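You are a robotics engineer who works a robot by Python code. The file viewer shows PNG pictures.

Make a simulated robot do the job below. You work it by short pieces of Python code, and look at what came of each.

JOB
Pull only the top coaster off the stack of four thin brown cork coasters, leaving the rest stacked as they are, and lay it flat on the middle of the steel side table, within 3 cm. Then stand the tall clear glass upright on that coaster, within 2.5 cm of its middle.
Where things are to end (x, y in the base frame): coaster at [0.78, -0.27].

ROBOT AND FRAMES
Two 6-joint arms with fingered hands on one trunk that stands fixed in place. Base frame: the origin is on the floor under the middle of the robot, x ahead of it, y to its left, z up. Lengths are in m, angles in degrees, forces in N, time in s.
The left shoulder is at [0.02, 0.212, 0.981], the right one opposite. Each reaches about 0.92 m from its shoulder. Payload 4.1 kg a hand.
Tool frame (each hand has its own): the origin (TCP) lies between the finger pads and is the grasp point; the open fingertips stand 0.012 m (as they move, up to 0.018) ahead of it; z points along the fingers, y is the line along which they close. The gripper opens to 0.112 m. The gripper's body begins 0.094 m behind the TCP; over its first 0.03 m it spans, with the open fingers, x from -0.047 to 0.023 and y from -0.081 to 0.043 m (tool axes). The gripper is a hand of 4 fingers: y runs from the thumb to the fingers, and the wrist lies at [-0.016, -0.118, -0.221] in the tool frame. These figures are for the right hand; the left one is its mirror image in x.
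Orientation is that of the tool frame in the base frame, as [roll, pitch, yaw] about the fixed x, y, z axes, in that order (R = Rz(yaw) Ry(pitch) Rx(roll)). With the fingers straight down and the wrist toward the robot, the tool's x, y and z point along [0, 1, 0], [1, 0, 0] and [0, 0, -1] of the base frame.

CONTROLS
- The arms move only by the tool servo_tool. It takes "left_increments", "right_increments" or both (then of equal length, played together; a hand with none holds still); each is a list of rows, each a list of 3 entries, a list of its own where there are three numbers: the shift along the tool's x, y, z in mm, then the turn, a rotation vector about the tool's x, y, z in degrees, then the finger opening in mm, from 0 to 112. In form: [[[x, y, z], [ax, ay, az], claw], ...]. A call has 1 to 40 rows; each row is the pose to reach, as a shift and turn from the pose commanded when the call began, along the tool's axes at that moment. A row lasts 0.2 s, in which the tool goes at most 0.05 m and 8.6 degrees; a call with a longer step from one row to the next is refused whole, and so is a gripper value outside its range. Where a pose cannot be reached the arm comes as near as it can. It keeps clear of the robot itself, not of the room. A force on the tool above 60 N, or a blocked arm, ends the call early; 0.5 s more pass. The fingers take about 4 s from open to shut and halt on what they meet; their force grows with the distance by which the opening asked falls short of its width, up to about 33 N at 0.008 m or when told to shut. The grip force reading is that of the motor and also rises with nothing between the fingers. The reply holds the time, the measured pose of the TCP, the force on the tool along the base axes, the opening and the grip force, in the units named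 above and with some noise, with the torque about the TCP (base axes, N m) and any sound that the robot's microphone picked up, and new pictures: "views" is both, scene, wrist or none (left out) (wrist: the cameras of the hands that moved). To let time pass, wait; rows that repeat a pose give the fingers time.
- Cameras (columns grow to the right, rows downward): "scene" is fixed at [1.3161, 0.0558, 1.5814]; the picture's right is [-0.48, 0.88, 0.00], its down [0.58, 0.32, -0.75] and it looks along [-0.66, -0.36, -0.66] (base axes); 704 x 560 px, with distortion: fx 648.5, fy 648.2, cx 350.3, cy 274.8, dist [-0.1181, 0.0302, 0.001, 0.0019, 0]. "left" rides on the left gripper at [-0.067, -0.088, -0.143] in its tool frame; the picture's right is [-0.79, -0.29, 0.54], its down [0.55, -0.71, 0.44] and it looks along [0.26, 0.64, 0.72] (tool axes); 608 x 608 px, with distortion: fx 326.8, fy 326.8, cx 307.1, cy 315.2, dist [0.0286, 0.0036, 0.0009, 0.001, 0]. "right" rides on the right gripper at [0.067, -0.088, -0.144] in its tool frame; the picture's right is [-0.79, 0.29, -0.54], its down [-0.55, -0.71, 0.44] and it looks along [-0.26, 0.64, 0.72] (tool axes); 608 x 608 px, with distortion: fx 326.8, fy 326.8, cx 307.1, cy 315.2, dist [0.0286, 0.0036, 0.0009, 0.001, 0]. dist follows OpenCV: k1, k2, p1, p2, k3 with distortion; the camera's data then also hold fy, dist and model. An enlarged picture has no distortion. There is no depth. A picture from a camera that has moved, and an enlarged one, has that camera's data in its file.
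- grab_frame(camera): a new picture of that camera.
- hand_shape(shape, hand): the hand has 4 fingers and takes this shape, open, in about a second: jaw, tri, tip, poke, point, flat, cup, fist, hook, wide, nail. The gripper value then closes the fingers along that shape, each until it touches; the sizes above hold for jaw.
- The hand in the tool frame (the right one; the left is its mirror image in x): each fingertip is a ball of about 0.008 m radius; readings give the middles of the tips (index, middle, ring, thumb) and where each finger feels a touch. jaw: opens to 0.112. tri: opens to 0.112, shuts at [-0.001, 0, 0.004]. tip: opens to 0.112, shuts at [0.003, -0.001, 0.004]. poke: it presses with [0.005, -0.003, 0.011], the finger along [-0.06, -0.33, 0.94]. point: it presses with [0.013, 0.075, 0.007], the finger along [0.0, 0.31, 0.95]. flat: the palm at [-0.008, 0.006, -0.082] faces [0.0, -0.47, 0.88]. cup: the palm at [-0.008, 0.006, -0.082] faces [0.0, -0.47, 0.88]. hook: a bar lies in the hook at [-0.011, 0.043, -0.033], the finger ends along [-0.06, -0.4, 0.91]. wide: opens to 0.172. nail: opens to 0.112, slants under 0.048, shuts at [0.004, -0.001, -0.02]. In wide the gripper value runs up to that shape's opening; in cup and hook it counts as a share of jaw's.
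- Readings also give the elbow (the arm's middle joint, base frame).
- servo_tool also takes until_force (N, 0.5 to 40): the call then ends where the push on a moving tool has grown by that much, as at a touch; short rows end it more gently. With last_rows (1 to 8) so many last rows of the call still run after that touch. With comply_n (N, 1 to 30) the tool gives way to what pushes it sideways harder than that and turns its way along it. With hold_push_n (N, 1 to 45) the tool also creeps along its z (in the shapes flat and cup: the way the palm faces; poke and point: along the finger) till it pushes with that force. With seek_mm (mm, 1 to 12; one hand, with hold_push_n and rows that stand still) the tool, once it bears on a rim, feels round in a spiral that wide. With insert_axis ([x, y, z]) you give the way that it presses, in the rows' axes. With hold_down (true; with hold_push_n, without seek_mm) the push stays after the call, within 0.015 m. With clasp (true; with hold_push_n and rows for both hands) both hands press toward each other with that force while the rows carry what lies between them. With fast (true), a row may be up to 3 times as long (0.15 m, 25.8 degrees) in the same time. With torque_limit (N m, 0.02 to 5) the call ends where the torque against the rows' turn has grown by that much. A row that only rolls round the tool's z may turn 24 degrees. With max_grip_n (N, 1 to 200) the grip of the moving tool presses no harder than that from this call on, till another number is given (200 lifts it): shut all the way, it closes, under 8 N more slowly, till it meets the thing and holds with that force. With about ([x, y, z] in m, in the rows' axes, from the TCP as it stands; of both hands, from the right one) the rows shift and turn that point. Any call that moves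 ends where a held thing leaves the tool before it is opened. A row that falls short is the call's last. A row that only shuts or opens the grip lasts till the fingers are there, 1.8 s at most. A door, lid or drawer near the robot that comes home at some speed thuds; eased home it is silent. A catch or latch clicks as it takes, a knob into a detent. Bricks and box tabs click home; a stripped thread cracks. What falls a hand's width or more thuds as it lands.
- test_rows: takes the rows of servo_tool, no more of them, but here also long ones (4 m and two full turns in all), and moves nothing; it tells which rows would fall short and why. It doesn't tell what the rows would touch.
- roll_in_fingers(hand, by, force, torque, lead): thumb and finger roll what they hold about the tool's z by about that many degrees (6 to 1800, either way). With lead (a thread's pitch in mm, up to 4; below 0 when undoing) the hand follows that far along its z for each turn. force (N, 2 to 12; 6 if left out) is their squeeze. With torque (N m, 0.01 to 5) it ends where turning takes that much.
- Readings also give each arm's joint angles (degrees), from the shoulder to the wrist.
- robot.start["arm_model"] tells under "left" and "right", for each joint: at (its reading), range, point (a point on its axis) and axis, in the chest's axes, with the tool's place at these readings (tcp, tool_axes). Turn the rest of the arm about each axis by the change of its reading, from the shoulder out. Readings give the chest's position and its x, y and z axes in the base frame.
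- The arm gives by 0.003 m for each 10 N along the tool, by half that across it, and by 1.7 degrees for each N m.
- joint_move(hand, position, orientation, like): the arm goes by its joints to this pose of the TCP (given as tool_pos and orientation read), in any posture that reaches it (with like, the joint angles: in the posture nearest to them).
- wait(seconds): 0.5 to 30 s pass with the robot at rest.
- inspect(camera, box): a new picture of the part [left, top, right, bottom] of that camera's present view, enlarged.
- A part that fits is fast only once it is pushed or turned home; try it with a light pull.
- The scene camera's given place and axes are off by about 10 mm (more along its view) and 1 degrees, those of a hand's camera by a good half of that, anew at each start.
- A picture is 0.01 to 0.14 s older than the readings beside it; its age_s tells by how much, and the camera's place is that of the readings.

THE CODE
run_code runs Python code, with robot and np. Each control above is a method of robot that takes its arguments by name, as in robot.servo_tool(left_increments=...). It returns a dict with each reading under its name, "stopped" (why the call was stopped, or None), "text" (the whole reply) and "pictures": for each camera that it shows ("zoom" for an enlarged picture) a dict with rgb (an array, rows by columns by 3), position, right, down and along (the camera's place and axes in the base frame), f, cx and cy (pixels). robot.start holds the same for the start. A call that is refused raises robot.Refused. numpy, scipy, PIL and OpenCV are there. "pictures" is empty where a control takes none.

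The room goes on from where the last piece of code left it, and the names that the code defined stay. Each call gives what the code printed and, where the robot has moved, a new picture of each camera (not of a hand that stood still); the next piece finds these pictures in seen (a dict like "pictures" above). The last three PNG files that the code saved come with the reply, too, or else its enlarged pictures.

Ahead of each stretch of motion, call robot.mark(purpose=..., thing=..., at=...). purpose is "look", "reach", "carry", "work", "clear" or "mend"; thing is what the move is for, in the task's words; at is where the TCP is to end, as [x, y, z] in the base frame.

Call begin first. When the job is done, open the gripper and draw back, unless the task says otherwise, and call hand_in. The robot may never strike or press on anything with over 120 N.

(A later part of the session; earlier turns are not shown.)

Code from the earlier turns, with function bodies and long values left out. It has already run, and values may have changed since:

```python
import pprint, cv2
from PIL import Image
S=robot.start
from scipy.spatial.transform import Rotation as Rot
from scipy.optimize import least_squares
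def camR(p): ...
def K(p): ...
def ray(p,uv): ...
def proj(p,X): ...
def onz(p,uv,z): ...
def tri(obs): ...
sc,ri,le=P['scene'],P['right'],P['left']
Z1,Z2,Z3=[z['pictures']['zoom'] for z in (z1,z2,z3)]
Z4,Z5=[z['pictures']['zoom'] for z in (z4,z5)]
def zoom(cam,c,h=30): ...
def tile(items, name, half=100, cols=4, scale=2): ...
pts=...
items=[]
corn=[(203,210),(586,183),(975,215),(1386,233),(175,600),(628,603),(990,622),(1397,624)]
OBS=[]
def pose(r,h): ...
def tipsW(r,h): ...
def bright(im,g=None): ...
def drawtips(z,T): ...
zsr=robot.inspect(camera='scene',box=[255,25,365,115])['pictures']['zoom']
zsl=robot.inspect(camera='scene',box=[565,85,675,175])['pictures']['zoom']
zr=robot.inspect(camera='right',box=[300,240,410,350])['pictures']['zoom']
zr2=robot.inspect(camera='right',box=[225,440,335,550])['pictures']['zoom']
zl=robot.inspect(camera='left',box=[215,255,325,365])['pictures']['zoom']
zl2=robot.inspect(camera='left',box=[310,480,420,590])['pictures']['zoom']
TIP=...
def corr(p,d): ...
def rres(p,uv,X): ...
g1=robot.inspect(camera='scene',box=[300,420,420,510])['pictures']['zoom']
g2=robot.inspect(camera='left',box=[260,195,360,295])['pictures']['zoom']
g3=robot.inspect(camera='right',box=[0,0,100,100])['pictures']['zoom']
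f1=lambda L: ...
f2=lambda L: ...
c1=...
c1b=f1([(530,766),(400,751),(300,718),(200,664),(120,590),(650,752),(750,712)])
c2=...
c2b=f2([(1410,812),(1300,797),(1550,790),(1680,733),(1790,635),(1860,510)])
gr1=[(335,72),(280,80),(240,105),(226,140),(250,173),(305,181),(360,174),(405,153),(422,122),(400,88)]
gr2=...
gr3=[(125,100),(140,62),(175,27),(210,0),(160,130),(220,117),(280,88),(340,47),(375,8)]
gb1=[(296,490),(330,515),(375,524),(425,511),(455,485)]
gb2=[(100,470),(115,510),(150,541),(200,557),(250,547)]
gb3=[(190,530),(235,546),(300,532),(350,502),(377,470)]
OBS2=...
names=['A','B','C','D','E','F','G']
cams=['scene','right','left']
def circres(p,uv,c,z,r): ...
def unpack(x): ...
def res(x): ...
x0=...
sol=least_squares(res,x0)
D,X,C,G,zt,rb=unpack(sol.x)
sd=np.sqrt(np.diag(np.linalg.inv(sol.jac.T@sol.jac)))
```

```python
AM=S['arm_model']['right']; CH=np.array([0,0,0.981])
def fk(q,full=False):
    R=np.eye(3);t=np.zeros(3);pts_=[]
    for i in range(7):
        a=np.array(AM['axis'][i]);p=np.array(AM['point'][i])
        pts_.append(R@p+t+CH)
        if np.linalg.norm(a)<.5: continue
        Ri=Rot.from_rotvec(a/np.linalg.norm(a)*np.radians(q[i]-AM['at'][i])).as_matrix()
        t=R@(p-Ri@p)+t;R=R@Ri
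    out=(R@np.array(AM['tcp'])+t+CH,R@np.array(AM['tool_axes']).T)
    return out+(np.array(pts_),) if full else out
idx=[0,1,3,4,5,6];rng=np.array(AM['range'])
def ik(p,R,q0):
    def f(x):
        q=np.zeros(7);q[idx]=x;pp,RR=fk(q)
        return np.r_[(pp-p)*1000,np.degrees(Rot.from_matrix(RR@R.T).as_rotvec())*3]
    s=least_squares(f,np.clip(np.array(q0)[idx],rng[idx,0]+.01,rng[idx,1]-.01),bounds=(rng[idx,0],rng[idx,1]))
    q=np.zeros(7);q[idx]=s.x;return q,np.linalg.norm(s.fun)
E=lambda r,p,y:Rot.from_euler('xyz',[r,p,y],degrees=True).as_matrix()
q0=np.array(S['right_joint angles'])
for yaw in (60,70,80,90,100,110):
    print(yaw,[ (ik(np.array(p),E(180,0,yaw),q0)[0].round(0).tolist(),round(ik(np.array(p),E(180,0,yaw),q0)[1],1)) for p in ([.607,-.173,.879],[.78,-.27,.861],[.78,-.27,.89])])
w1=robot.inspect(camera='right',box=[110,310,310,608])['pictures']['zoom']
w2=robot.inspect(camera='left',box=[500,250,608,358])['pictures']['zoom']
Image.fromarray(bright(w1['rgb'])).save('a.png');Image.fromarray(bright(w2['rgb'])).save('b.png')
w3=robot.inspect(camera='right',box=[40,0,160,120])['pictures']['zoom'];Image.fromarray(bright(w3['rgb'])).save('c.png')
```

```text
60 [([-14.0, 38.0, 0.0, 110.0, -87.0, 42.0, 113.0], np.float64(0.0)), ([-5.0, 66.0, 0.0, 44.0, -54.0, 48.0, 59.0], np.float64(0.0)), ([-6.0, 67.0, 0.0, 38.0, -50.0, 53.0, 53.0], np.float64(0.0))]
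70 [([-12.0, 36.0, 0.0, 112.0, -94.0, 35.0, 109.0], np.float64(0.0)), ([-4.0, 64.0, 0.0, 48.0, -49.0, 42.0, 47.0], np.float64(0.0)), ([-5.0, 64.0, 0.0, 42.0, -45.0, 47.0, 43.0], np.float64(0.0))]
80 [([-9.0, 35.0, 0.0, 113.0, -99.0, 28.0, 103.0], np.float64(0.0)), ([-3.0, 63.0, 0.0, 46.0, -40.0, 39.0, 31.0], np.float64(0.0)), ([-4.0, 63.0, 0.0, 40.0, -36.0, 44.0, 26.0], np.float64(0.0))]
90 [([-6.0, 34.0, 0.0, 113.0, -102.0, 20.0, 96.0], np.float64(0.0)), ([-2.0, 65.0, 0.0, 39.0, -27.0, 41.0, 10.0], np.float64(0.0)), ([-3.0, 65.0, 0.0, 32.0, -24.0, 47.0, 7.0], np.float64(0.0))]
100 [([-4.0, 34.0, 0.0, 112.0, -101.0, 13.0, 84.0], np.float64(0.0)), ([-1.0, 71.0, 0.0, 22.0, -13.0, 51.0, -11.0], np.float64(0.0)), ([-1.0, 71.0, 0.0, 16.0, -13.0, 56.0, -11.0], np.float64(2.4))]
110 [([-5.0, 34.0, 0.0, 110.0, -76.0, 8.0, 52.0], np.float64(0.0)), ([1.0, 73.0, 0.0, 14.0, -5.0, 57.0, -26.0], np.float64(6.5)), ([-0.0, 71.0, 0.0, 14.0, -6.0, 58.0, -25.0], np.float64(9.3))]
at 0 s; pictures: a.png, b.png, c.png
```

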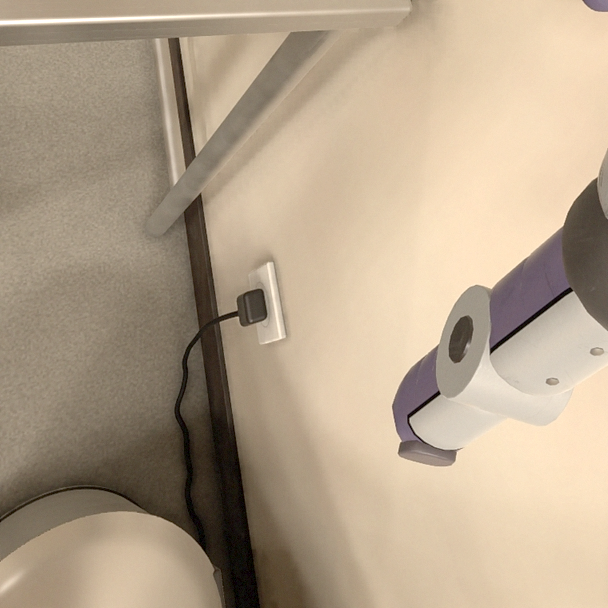

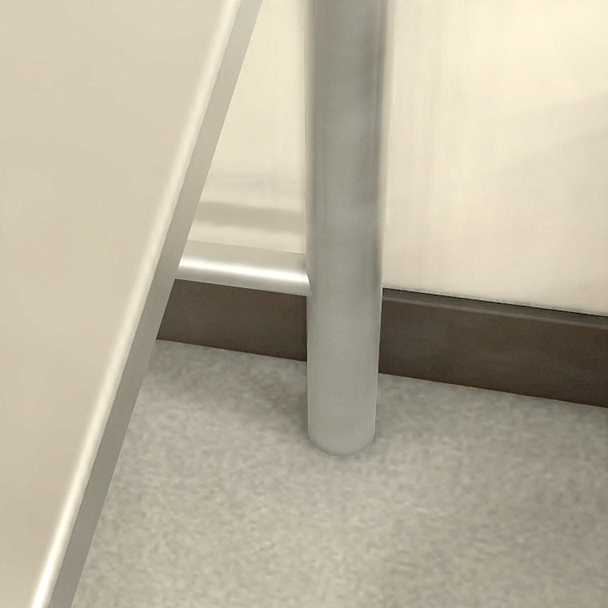

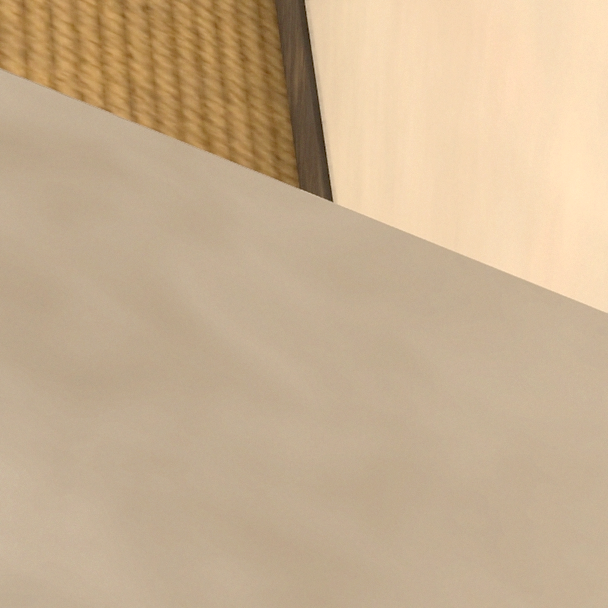

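```python
e=(X['C']-X['A'])[:2];e/=np.linalg.norm(e);n=np.array([e[1],-e[0]]);print(np.degrees(np.arctan2(e[1],e[0])),n)
for z,c,U in ((w1,'right',[(184,220),(203,360),(219,500)]),(w2,'left',[(158,339),(385,375),(605,405)]),(w3,'right',[(275,5),(299,185)])):
    W=onz(corr(z,D[c]),np.array(U,float),0.);print(W,(W[:,:2]-G[:2])@n)
print('leg',onz(corr(w1,D['right']),(157,226),0.),onz(corr(w2,D['left']),(341,437),0.))
def sideR(az,pitch):
    # fingers point along azimuth az, pitched down by pitch; closing line level, fingers on the right
    a,p=np.radians([az,pitch])
    z=np.array([np.cos(a)*np.cos(p),np.sin(a)*np.cos(p),-np.sin(p)]);y=np.array([np.sin(a),-np.cos(a),0])
    return np.array([np.cross(y,z),y,z]).T
qs=np.array([-4,64,0,48,-49,42,47.])
for pit in (0,20,40,60):
  for az in (-20,0,16,35,50):
    o=[]
    for p in ([.6775,-.52,.945],[.78,-.27,.951]):
        q,er=ik(np.array(p),sideR(az,pit),qs);o.append((q.round(0).tolist(),round(float(er),1)))
    print(pit,az,o)
```

```text
16.52469838669382 [ 0.2844 -0.9587]
[[ 0.6464 -0.5807  0.    ]
 [ 0.4433 -0.642   0.    ]
 [ 0.2644 -0.6919  0.    ]] [0.0497 0.0506 0.0476]
[[ 0.746  -0.5522  0.    ]
 [ 0.6328 -0.5849  0.    ]
 [ 0.5375 -0.6156  0.    ]] [0.0507 0.0498 0.0521]
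[[ 2.8506  0.0758  0.    ]
 [ 2.5515 -0.0136  0.    ]] [0.0472 0.0478]
leg [ 0.6342 -0.543   0.    ] [ 0.6317 -0.5385  0.    ]
0 -20 [([10.0, 52.0, 0.0, 84.0, 45.0, -75.0, 48.0], 0.0), ([-12.0, 99.0, 0.0, 2.0, -103.0, 79.0, 172.0], 54.9)]
0 0 [([17.0, 46.0, 0.0, 97.0, 19.0, -67.0, 62.0], 0.0), ([-9.0, 62.0, 0.0, 73.0, 47.0, -69.0, 42.0], 0.0)]
0 16 [([25.0, 44.0, 0.0, 100.0, -5.0, -62.0, 74.0], 0.0), ([-4.0, 57.0, 0.0, 85.0, 27.0, -62.0, 55.0], 0.0)]
0 35 [([43.0, 47.0, 0.0, 74.0, 122.0, 50.0, -63.0], 0.0), ([4.0, 54.0, 0.0, 91.0, -3.0, -55.0, 71.0], 0.0)]
0 50 [([44.0, 53.0, 0.0, 54.0, 96.0, 56.0, -37.0], 0.0), ([21.0, 55.0, 0.0, 70.0, 128.0, 43.0, -69.0], 0.0)]
20 -20 [([10.0, 43.0, 0.0, 80.0, -92.0, 56.0, 172.0], 80.1), ([-13.0, 96.0, 0.0, 2.0, -93.0, 81.0, 166.0], 26.8)]
20 0 [([15.0, 38.0, 0.0, 91.0, 40.0, -44.0, 33.0], 0.0), ([-9.0, 57.0, 0.0, 69.0, -93.0, 58.0, 172.0], 67.2)]
20 16 [([21.0, 36.0, 0.0, 96.0, 9.0, -35.0, 52.0], 0.0), ([-5.0, 50.0, 0.0, 78.0, 51.0, -42.0, 21.0], 0.0)]
20 35 [([38.0, 39.0, 0.0, 73.0, 102.0, 29.0, -54.0], 0.0), ([1.0, 47.0, 0.0, 85.0, 17.0, -29.0, 44.0], 0.0)]
20 50 [([38.0, 46.0, 0.0, 55.0, 74.0, 43.0, -29.0], 0.0), ([15.0, 48.0, 0.0, 67.0, 105.0, 20.0, -56.0], 0.0)]
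40 -20 [([10.0, 42.0, 0.0, 85.0, -92.0, 57.0, 172.0], 24.1), ([-13.0, 67.0, 0.0, 52.0, -83.0, 77.0, 172.0], 2.3)]
40 0 [([18.0, 34.0, 0.0, 95.0, -109.0, 35.0, 172.0], 23.0), ([-9.0, 54.0, 0.0, 76.0, -93.0, 57.0, 172.0], 12.1)]
40 16 [([26.0, 32.0, 0.0, 93.0, -123.0, 16.0, 172.0], 23.0), ([-3.0, 47.0, 0.0, 86.0, -106.0, 40.0, 172.0], 12.8)]
40 35 [([25.0, 35.0, 0.0, 73.0, 32.0, 8.0, 8.0], 0.0), ([6.0, 44.0, 0.0, 86.0, -123.0, 18.0, 172.0], 12.4)]
40 50 [([30.0, 41.0, 0.0, 57.0, 41.0, 32.0, -9.0], 0.0), ([3.0, 46.0, 0.0, 74.0, -13.0, 2.0, 55.0], 8.3)]
60 -20 [([8.0, 46.0, 0.0, 71.0, -75.0, 64.0, 148.0], 0.0), ([-14.0, 75.0, 0.0, 24.0, -68.0, 83.0, 139.0], 20.4)]
60 0 [([13.0, 38.0, 0.0, 84.0, -84.0, 44.0, 142.0], 0.0), ([-12.0, 63.0, 0.0, 48.0, -69.0, 68.0, 135.0], 0.0)]
60 16 [([18.0, 35.0, 0.0, 88.0, -88.0, 28.0, 132.0], 0.0), ([-8.0, 53.0, 0.0, 67.0, -75.0, 51.0, 133.0], 0.0)]
60 35 [([21.0, 35.0, 0.0, 83.0, -61.0, 14.0, 90.0], 0.0), ([-4.0, 48.0, 0.0, 74.0, -76.0, 33.0, 119.0], 0.0)]
60 50 [([21.0, 39.0, 0.0, 62.0, -4.0, 27.0, 23.0], 0.0), ([-1.0, 48.0, 0.0, 71.0, -57.0, 23.0, 89.0], 0.0)]
at 0 s; pictures: none, as the robot has not moved
```

```python
from scipy.spatial.transform import Slerp
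cmd={'p':np.array(S['right_tool_pos']),'R':E(180,0,67),'g':112.}
def bez(Pts,s):
    Q=[np.array(p,float) for p in Pts]
    while len(Q)>1: Q=[a*(1-s)+b*s for a,b in zip(Q,Q[1:])]
    return Q[0]
def ease(t): t=np.clip(t,0,1); return t*t*(3-2*t)
def plan(ctrl,R1,g1,n,rs=(0,1),gs=(0,1)):
    Pts=[cmd['p']]+list(ctrl); u=np.linspace(0,1,400); B=np.array([bez(Pts,s) for s in u])
    L=np.r_[0,np.cumsum(np.linalg.norm(np.diff(B,axis=0),axis=1))]+1e-9*u
    sl=Slerp([0,1],Rot.from_matrix([cmd['R'],R1]));out=[]
    for i in range(1,n+1):
        t=i/n; s=np.interp(ease(t)*L[-1],L,u)
        out.append((bez(Pts,s),sl(float(ease((t-rs[0])/(rs[1]-rs[0])))).as_matrix(),cmd['g']+(g1-cmd['g'])*float(np.clip((t-gs[0])/(gs[1]-gs[0]),0,1))))
    return out
def rows(path):
    return [[(cmd['R'].T@(p-cmd['p'])*1000).round(3).tolist(),np.degrees(Rot.from_matrix(cmd['R'].T@R).as_rotvec()).round(3).tolist(),round(float(g),1)] for p,R,g in path]
def go(path,**kw):
    global last
    last=robot.servo_tool(right_increments=rows(path),**kw)
    if last['stopped']:
        cmd['p'],cmd['R']=pose(last,'right');cmd['g']=path[-1][2]
    else: cmd['p'],cmd['R'],cmd['g']=path[-1]
    print('\n'.join(l for l in last['text'].split('\n') if not l.startswith(('left','chest'))))
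    return last
hov=np.array([C[0],C[1],0.908])
path=plan([[.56,-.26,.975],hov+[0,0,.04],hov],E(180,0,82),108,15,rs=(0,.85),gs=(.5,.55))
print(robot.test_rows(right_increments=rows(path))['text'])
robot.mark(purpose='reach',thing='top coaster',at=[C[0],C[1],0.879])
r=robot.hand_shape(shape='tri',hand='right');print(r['right_fingertips'],r['right_opening'])
rtri=r
rh=go(path)
```

```text
every row is in reach
right fingertips at the last pose, as now bent (base frame): [[0.671, -0.169, 0.905], [0.669, -0.192, 0.905], [0.666, -0.215, 0.909], [0.544, -0.163, 0.907]]
[[0.012, 0.0626, 0.0043], [-0.0111, 0.064, 0.0041], [-0.0277, -0.0177, -0.0376], [0.0001, -0.0642, 0.0019]] 0.1117
clock: 4.4
right_tool_pos: [0.6052, -0.1727, 0.9084]
right_orientation: [-179.8, -0.2, 82.0]
right_ft_force: [0.4, 0.3, 0.3]
right_torque: [0.02, 0.0, -0.04]
right_opening: 0.1056
right_gripper_force: 0.0
right_shape: tri
right_fingertips: [[0.012, 0.0608, 0.0037], [-0.0116, 0.0608, 0.0047], [-0.0278, -0.0214, -0.0449], [-0.0009, -0.0625, 0.0035]]
right_joint angles: [-10.8, 32.3, 0.0, 111.5, -89.0, 27.0, 92.1]
right_elbow: [0.2473, -0.2722, 1.2731]
right joints allow a turn about the tool's z of: [40.0, -20.0]
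at 4 s; pictures: scene, right
```

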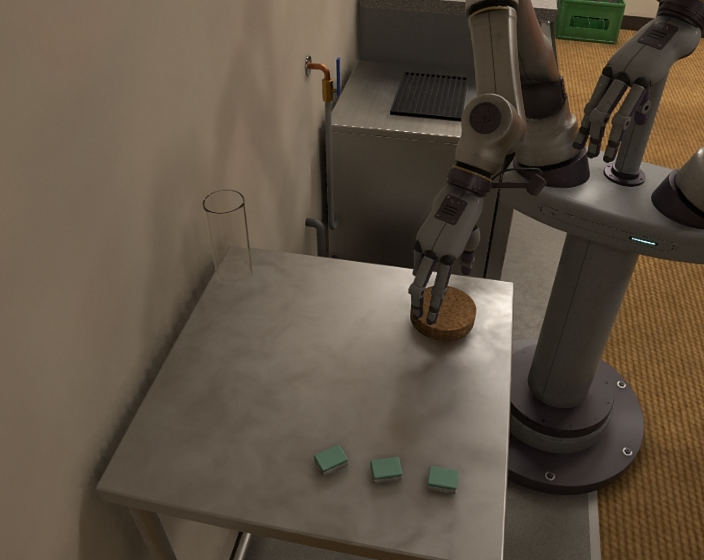

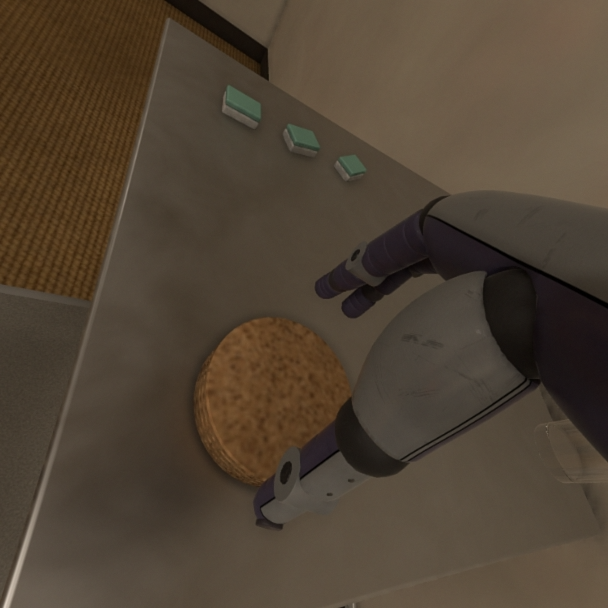

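```python
h1r=robot.inspect(camera='right',box=[180,305,370,495]);print(h1r.keys());H1=h1r['pictures']['zoom']
H2=robot.inspect(camera='scene',box=[385,250,495,350])['pictures']['zoom']
H3=robot.inspect(camera='left',box=[370,205,510,345])['pictures']['zoom']
def circ(c,z,r,n=72):
    a=np.linspace(0,2*np.pi,n,endpoint=False);return np.c_[c[0]+r*np.cos(a),c[1]+r*np.sin(a),np.full(n,z)]
def dots(im,z,Xs,col=(0,255,0)):
    for u in proj(z,Xs): cv2.circle(im,(int(round(u[0])),int(round(u[1]))),1,col,-1)
    return im
ims=[]
for z,c in ((H1,'right'),(H2,'scene'),(H3,'left')):
    zz=corr(z,D[c]);im=drawtips(zz,tipsW(rh,'right'));dots(im,zz,circ(C,C[2],C[3]));ims.append(im)
Image.fromarray(cv2.resize(ims[0],None,fx=2,fy=2,interpolation=cv2.INTER_CUBIC)).save('a.png');Image.fromarray(ims[1]).save('b.png');Image.fromarray(ims[2]).save('c.png')
print(H1['position'],seen['right']['position'],fk(rh['right_joint angles'])[0])
p,R=pose(rh,'right');print(R.T@(H1['position']-p));p,R=pose(S,'right');print(R.T@(ri['position']-p))
```

```text
dict_keys(['stopped', 'text', '3.21 times; it has an f, cx and cy of its own', 'pictures'])
[ 0.5292 -0.0941  1.0519] [ 0.5292 -0.0941  1.0519] [ 0.6063 -0.1717  0.9091]
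[ 0.0678 -0.0867 -0.143 ]
[ 0.0689 -0.0886 -0.1444]
at 4 s; pictures: a.png, b.png, c.png
```

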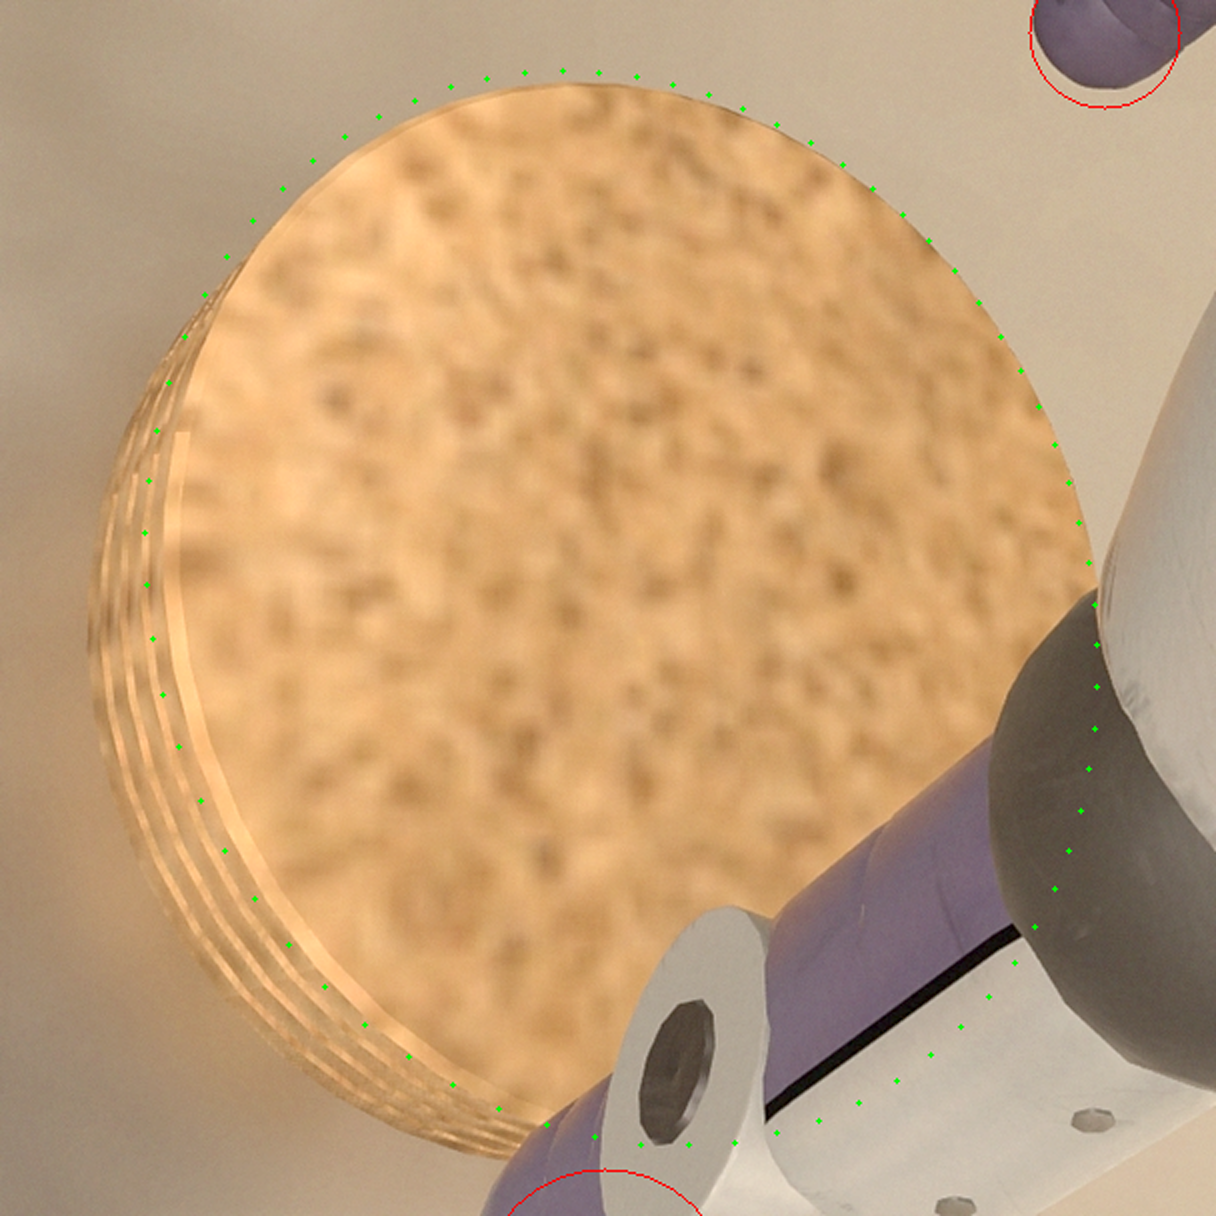

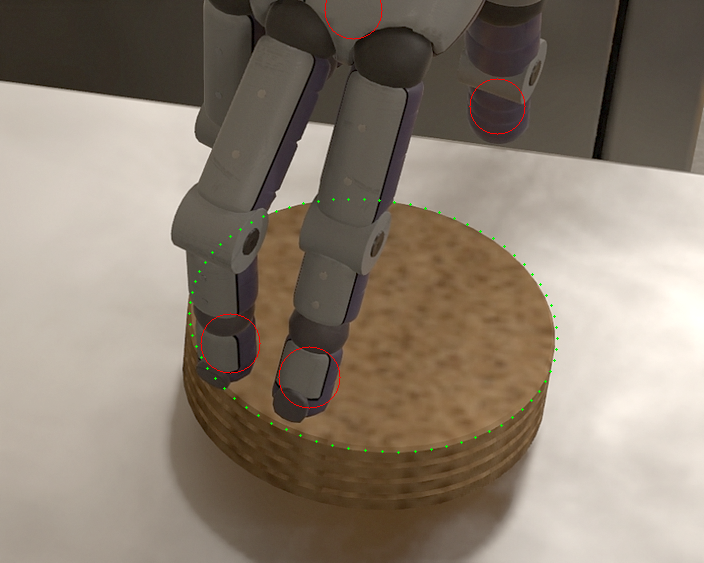

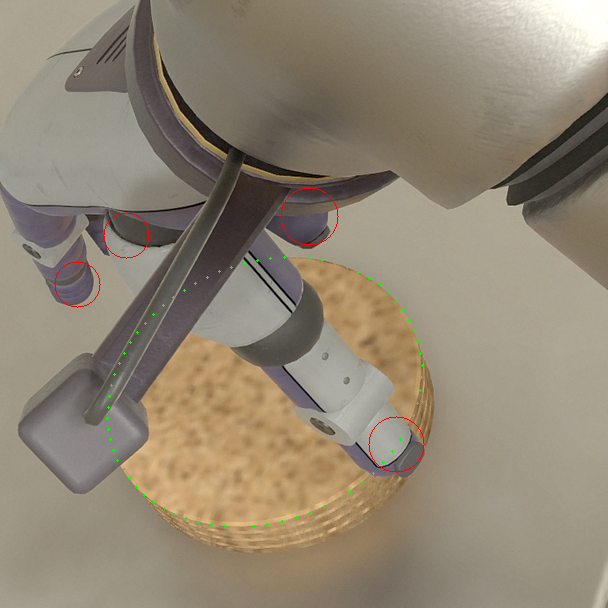

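```python
H4=robot.inspect(camera='right',box=[300,240,410,350])['pictures']['zoom']
H5=robot.inspect(camera='right',box=[225,440,335,550])['pictures']['zoom']
H6=robot.inspect(camera='right',box=[270,100,380,210])['pictures']['zoom']
H7=robot.inspect(camera='right',box=[468,405,608,545])['pictures']['zoom']
Image.fromarray(np.hstack([bright(H4['rgb']),bright(H5['rgb'])])).save('a.png')
Image.fromarray(np.hstack([bright(H6['rgb']),dots(bright(H7['rgb']),corr(H7,D['right']),np.r_[circ(G,zt,rb),[X['A']]])])).save('b.png')
Image.fromarray(cv2.resize(bright(H2['rgb'][20:460,150:590]*1.0 .__float__()) ,None,fx=2.5,fy=2.5,interpolation=cv2.INTER_CUBIC)).save('c.png')
```

```text
at 4 s; pictures: a.png, b.png, c.png
```

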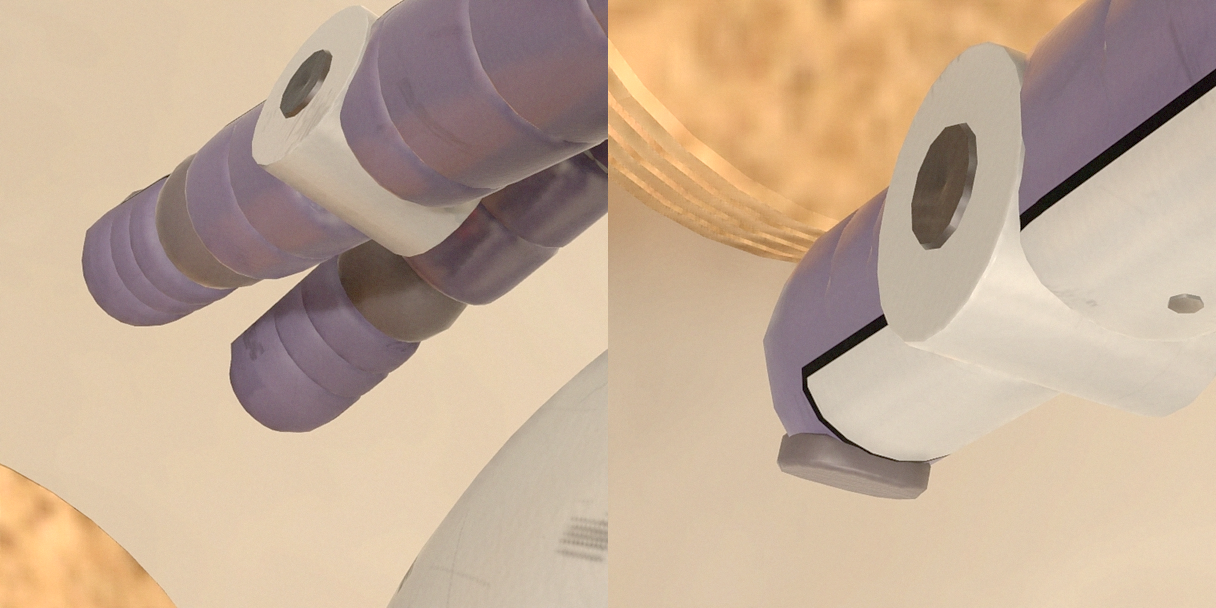

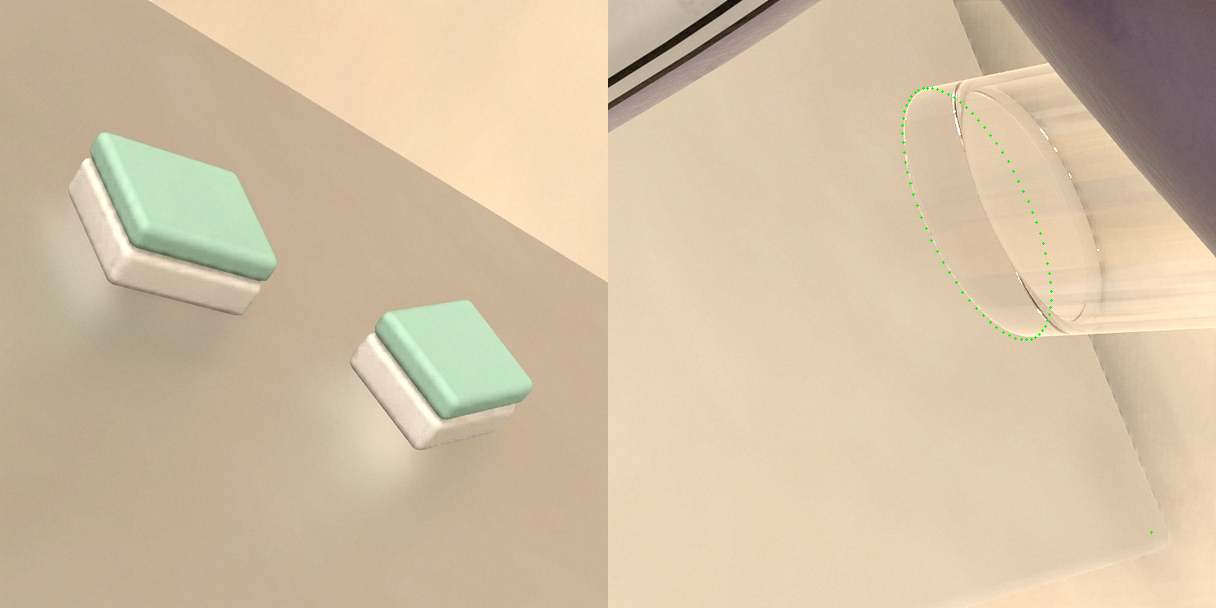

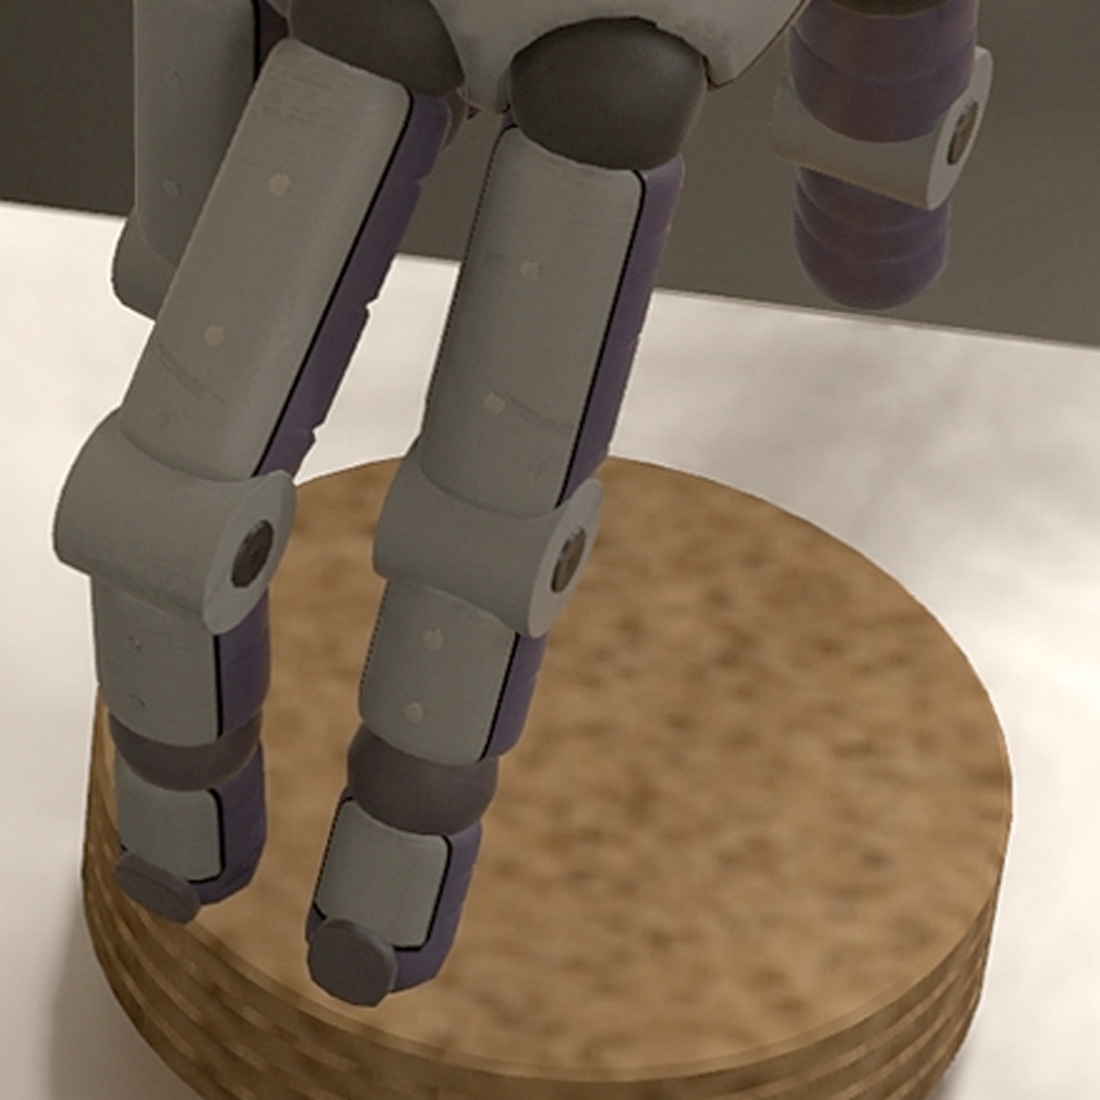

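```python
c3=np.array([(590,83),(480,96),(380,139),(290,212),(222,305),(178,420),(163,540),(178,680),(228,835),(300,955),(400,1050),(500,1106),(700,98),(800,138),(900,212),(980,305),(1045,420),(1090,555)])/2
c3b=np.array([(88,640),(108,770),(160,900),(240,1015),(340,1100),(450,1150),(103,500)])/2
def res2(x):
    D,X,C,G,zt,rb=unpack(x);r=[res(x[:49])]
    dh=x[49:55];dc=x[55:61]
    r+=[dh[:3]/.0008,dh[3:]/np.radians(.2),dc[:3]/.0012,dc[3:]/np.radians(.2)]
    ph=np.array([.6065,-.1727,.9084])+dh[:3];Rh=E(180,0,82)@Rot.from_rotvec(dh[3:]).as_matrix()
    T=ph+np.array([[.012,.0606,.0042],[-.0113,.0612,.0044],[-.0004,-.0625,.003]])@Rh.T
    Dr=D['right']+dc
    for z,d,ii,U in ((H2,D['scene'],(0,1,2),[(304,388),(226,354),(498.4,113)]),(H3,D['left'],(0,2),[(71,285),(391,449)]),(H4,Dr,(0,1),[(150,260),(295,368)]),(H5,Dr,(2,),[(264,358)])):
        for i,u in zip(ii,U): r.append(rres(corr(z,d),u,T[i])/.0007)
    r.append(circres(corr(H1,Dr),c3,C[:2],C[2],C[3])/.0004)
    r.append(circres(corr(H1,Dr),c3b,C[:2],zt+.001,C[3])/.0006)
    for l,z,u,s in (('E',H1,(169.5,199),.0005),('F',H6,(457,350),.0007),('G',H6,(187,197),.0007),('A',H7,(543,534),.0015)):
        r.append(rres(corr(z,Dr),u,X[l])/s)
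    res2.T=T;res2.ph=ph
    return np.concatenate(r)
sol2=least_squares(res2,np.r_[sol.x,np.zeros(12)]);res2(sol2.x);D,X,C,G,zt,rb=unpack(sol2.x)
print(sol2.cost,len(sol2.fun),sol2.x[49:])
for c in cams: print(c,D[c][:3],np.degrees(D[c][3:]))
print(X,'\nC',C,'G',G,zt,rb);print(res2.ph,res2.T, res2.T-[C[0],C[1],C[2]+.001])
```

```text
36.014839124650734 291 [ 0.0001  0.0003 -0.0004 -0.002   0.0003  0.0012 -0.0004 -0.0003 -0.     -0.0015  0.001   0.001 ]
scene [-0.0006  0.0043  0.0255] [0.2597 0.0353 0.4488]
right [-0.0043  0.0054  0.0051] [-0.4648 -0.0649  0.0448]
left [-0.0064 -0.006   0.0126] [-0.1775  0.2958  0.5412]
{'A': array([ 0.6155, -0.5739,  0.8462]), 'B': array([ 0.4751, -0.1024,  0.8459]), 'C': array([ 1.0868, -0.4335,  0.8458]), 'D': array([ 0.5839, -0.2027,  0.8744]), 'E': array([ 0.6067, -0.1364,  0.8745]), 'F': array([ 0.9149, -0.196 ,  0.8635]), 'G': array([ 0.8945, -0.1292,  0.8636])} 
C [ 0.6063 -0.1734  0.8734  0.0498] G [ 0.677  -0.5188  1.0001  0.0322] 0.8502455827265728 0.0301251694083378
[ 0.6066 -0.1724  0.908 ] [[ 0.6683 -0.169   0.904 ]
 [ 0.6656 -0.1922  0.9038]
 [ 0.5447 -0.164   0.9049]] [[ 0.062   0.0044  0.0296]
 [ 0.0593 -0.0187  0.0294]
 [-0.0616  0.0094  0.0306]]
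at 4 s; pictures: none, as the robot has not moved
```

```python
gp=cmd['p']+[-.0003,-.0008,-.0296]
path=plan([gp],cmd['R'],108,4)
path+=[(gp,cmd['R'],108.),(gp,cmd['R'],0.)]
rg=go(path,max_grip_n=5)
def looks(bs,br,bl=None):
    global LS,LR,LL
    LS=robot.inspect(camera='scene',box=bs)['pictures']['zoom'];Image.fromarray(cv2.resize(bright(LS['rgb']),None,fx=1.5,fy=1.5,interpolation=cv2.INTER_CUBIC)).save('a.png')
    LR=robot.inspect(camera='right',box=br)['pictures']['zoom'];Image.fromarray(cv2.resize(bright(LR['rgb']),None,fx=1.5,fy=1.5,interpolation=cv2.INTER_CUBIC)).save('b.png')
    if bl: LL=robot.inspect(camera='left',box=bl)['pictures']['zoom'];Image.fromarray(cv2.resize(bright(LL['rgb']),None,fx=1.5,fy=1.5,interpolation=cv2.INTER_CUBIC)).save('c.png')
looks([390,260,495,350],[180,260,460,540],[375,235,490,350])
```

```text
clock: 6.8
right_tool_pos: [0.606, -0.1731, 0.8811]
right_orientation: [-179.8, -0.2, 82.0]
right_ft_force: [-0.5, 0.0, 3.1]
right_mean force: [-0.04, -0.04, 0.51]
right_torque: [0.04, 0.09, 0.0]
right_opening: 0.0932
right_gripper_force: 4.9
right_shape: tri
right_fingertips: [[0.0111, 0.0548, 0.0047], [-0.011, 0.056, 0.0048], [-0.027, -0.0237, -0.0509], [0.0, -0.0535, 0.0036]]
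right_touch: [[0.0101, 0.0487, 0.0062], [-0.0113, 0.0503, 0.0065], -, [0.0001, -0.048, 0.0083]]
right_joint angles: [-8.2, 34.5, 0.0, 113.3, -99.3, 25.8, 101.3]
right_elbow: [0.2571, -0.2797, 1.2618]
right joints allow a turn about the tool's z of: [70.0, -20.0]
at 7 s; pictures: scene, right, a.png, b.png, c.png
```

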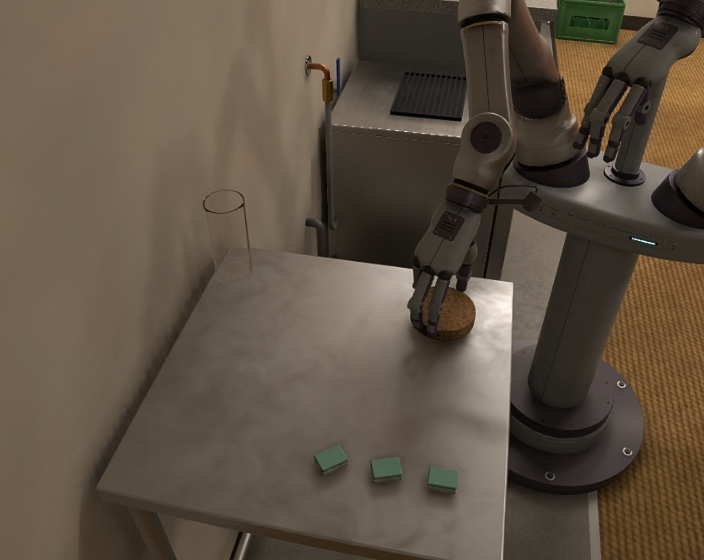

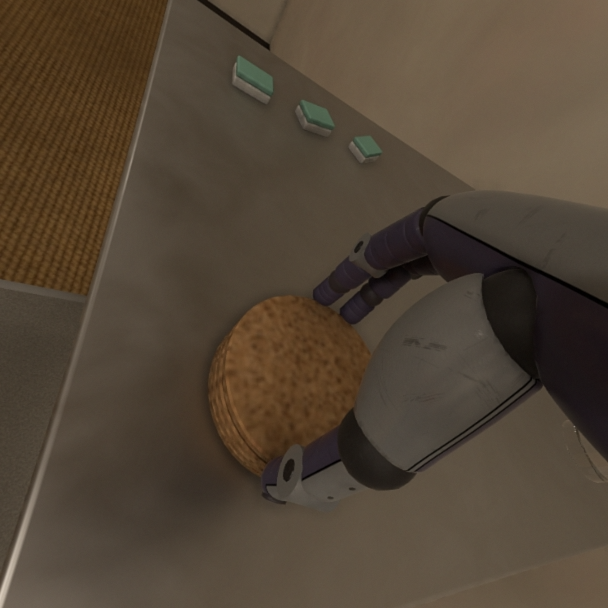

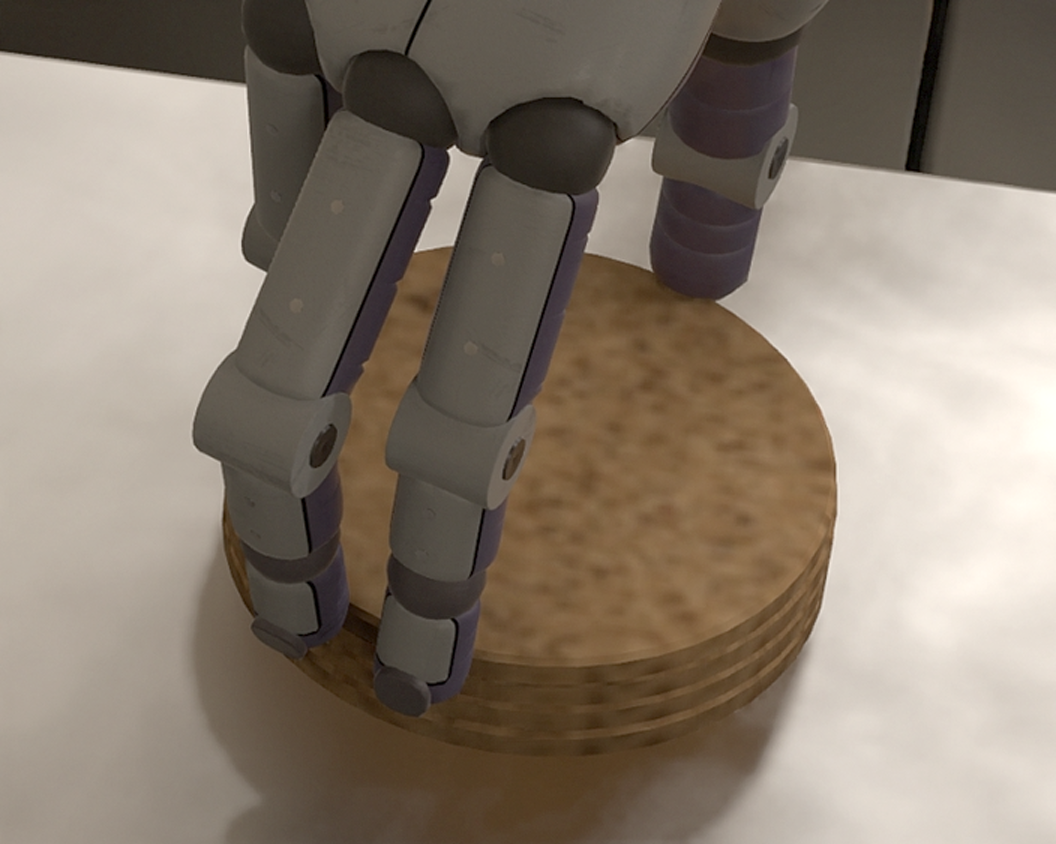

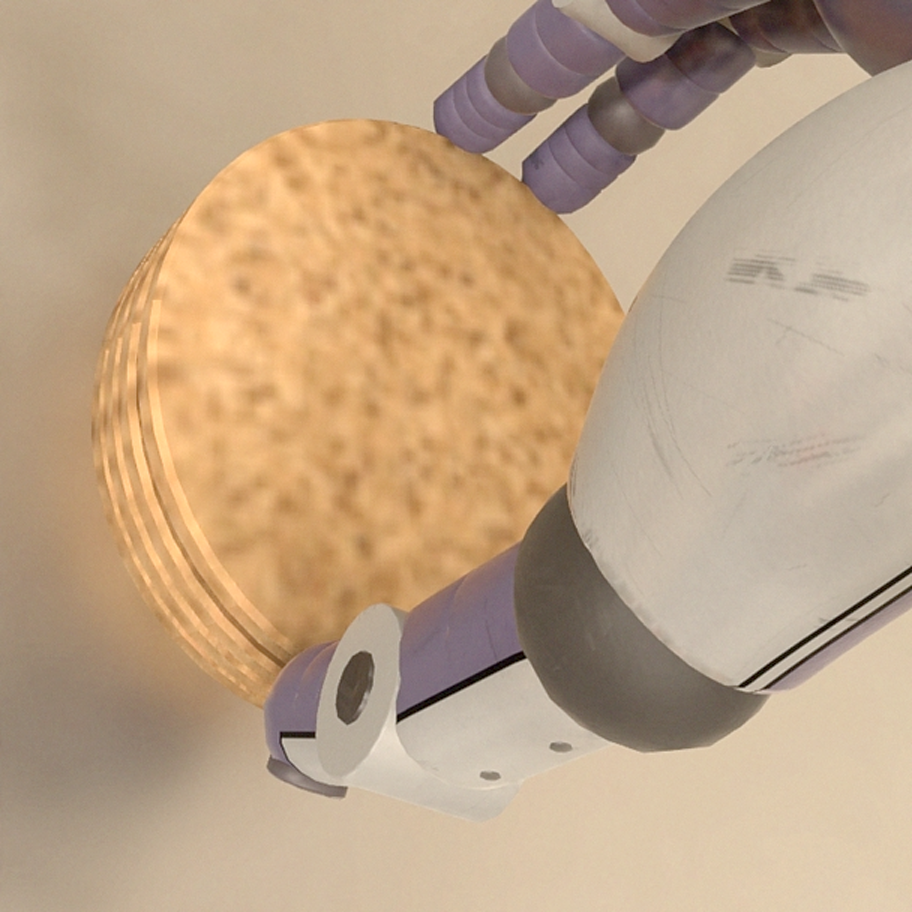

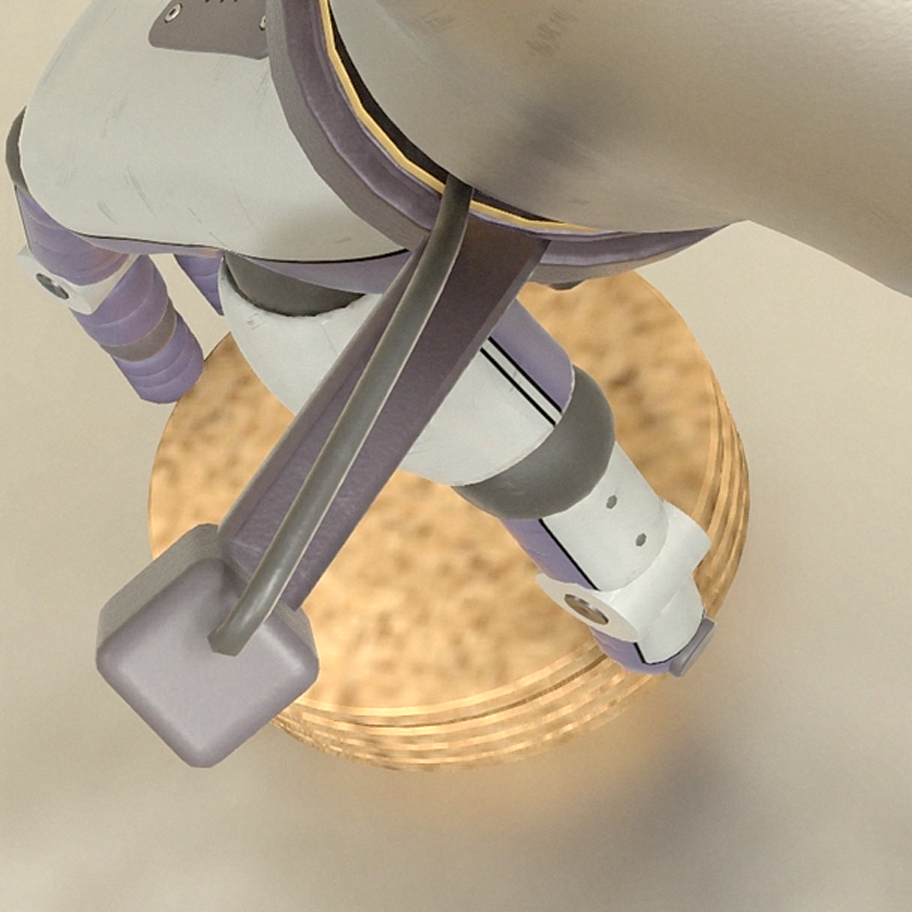

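```python
print(cmd['p'],fk(rg['right_joint angles'])[0],LR['position'],fk(rh['right_joint angles'])[0])
J2=robot.inspect(camera='scene',box=[385,250,495,350])['pictures']['zoom']
J6=robot.inspect(camera='right',box=[285,80,395,190])['pictures']['zoom']
J7=robot.inspect(camera='scene',box=[440,100,550,220])['pictures']['zoom']
zz=corr(J2,D['scene']);im=drawtips(zz,tipsW(rg,'right'));dots(im,zz,circ(C,C[2],C[3]));dots(im,zz,circ(C,zt+.001,C[3]),(0,0,255))
Image.fromarray(cv2.resize(im[60:520,150:590],None,fx=2.5,fy=2.5,interpolation=cv2.INTER_CUBIC)).save('a.png')
zz=corr(LR,D['right']);im=drawtips(zz,tipsW(rg,'right'));dots(im,zz,circ(C,C[2],C[3]));dots(im,zz,circ(C,zt+.001,C[3]),(0,0,255))
Image.fromarray(cv2.resize(im,None,fx=2,fy=2,interpolation=cv2.INTER_CUBIC)).save('b.png')
Image.fromarray(dots(bright(J6['rgb']),corr(J6,D['right']),np.array([X['F'],X['G']]),(255,0,0))).save('c.png')
```

```text
[ 0.6069 -0.1739  0.8784] [ 0.6062 -0.1724  0.8808] [ 0.5289 -0.0946  1.0252] [ 0.6063 -0.1717  0.9091]
at 7 s; pictures: a.png, b.png, c.png
```

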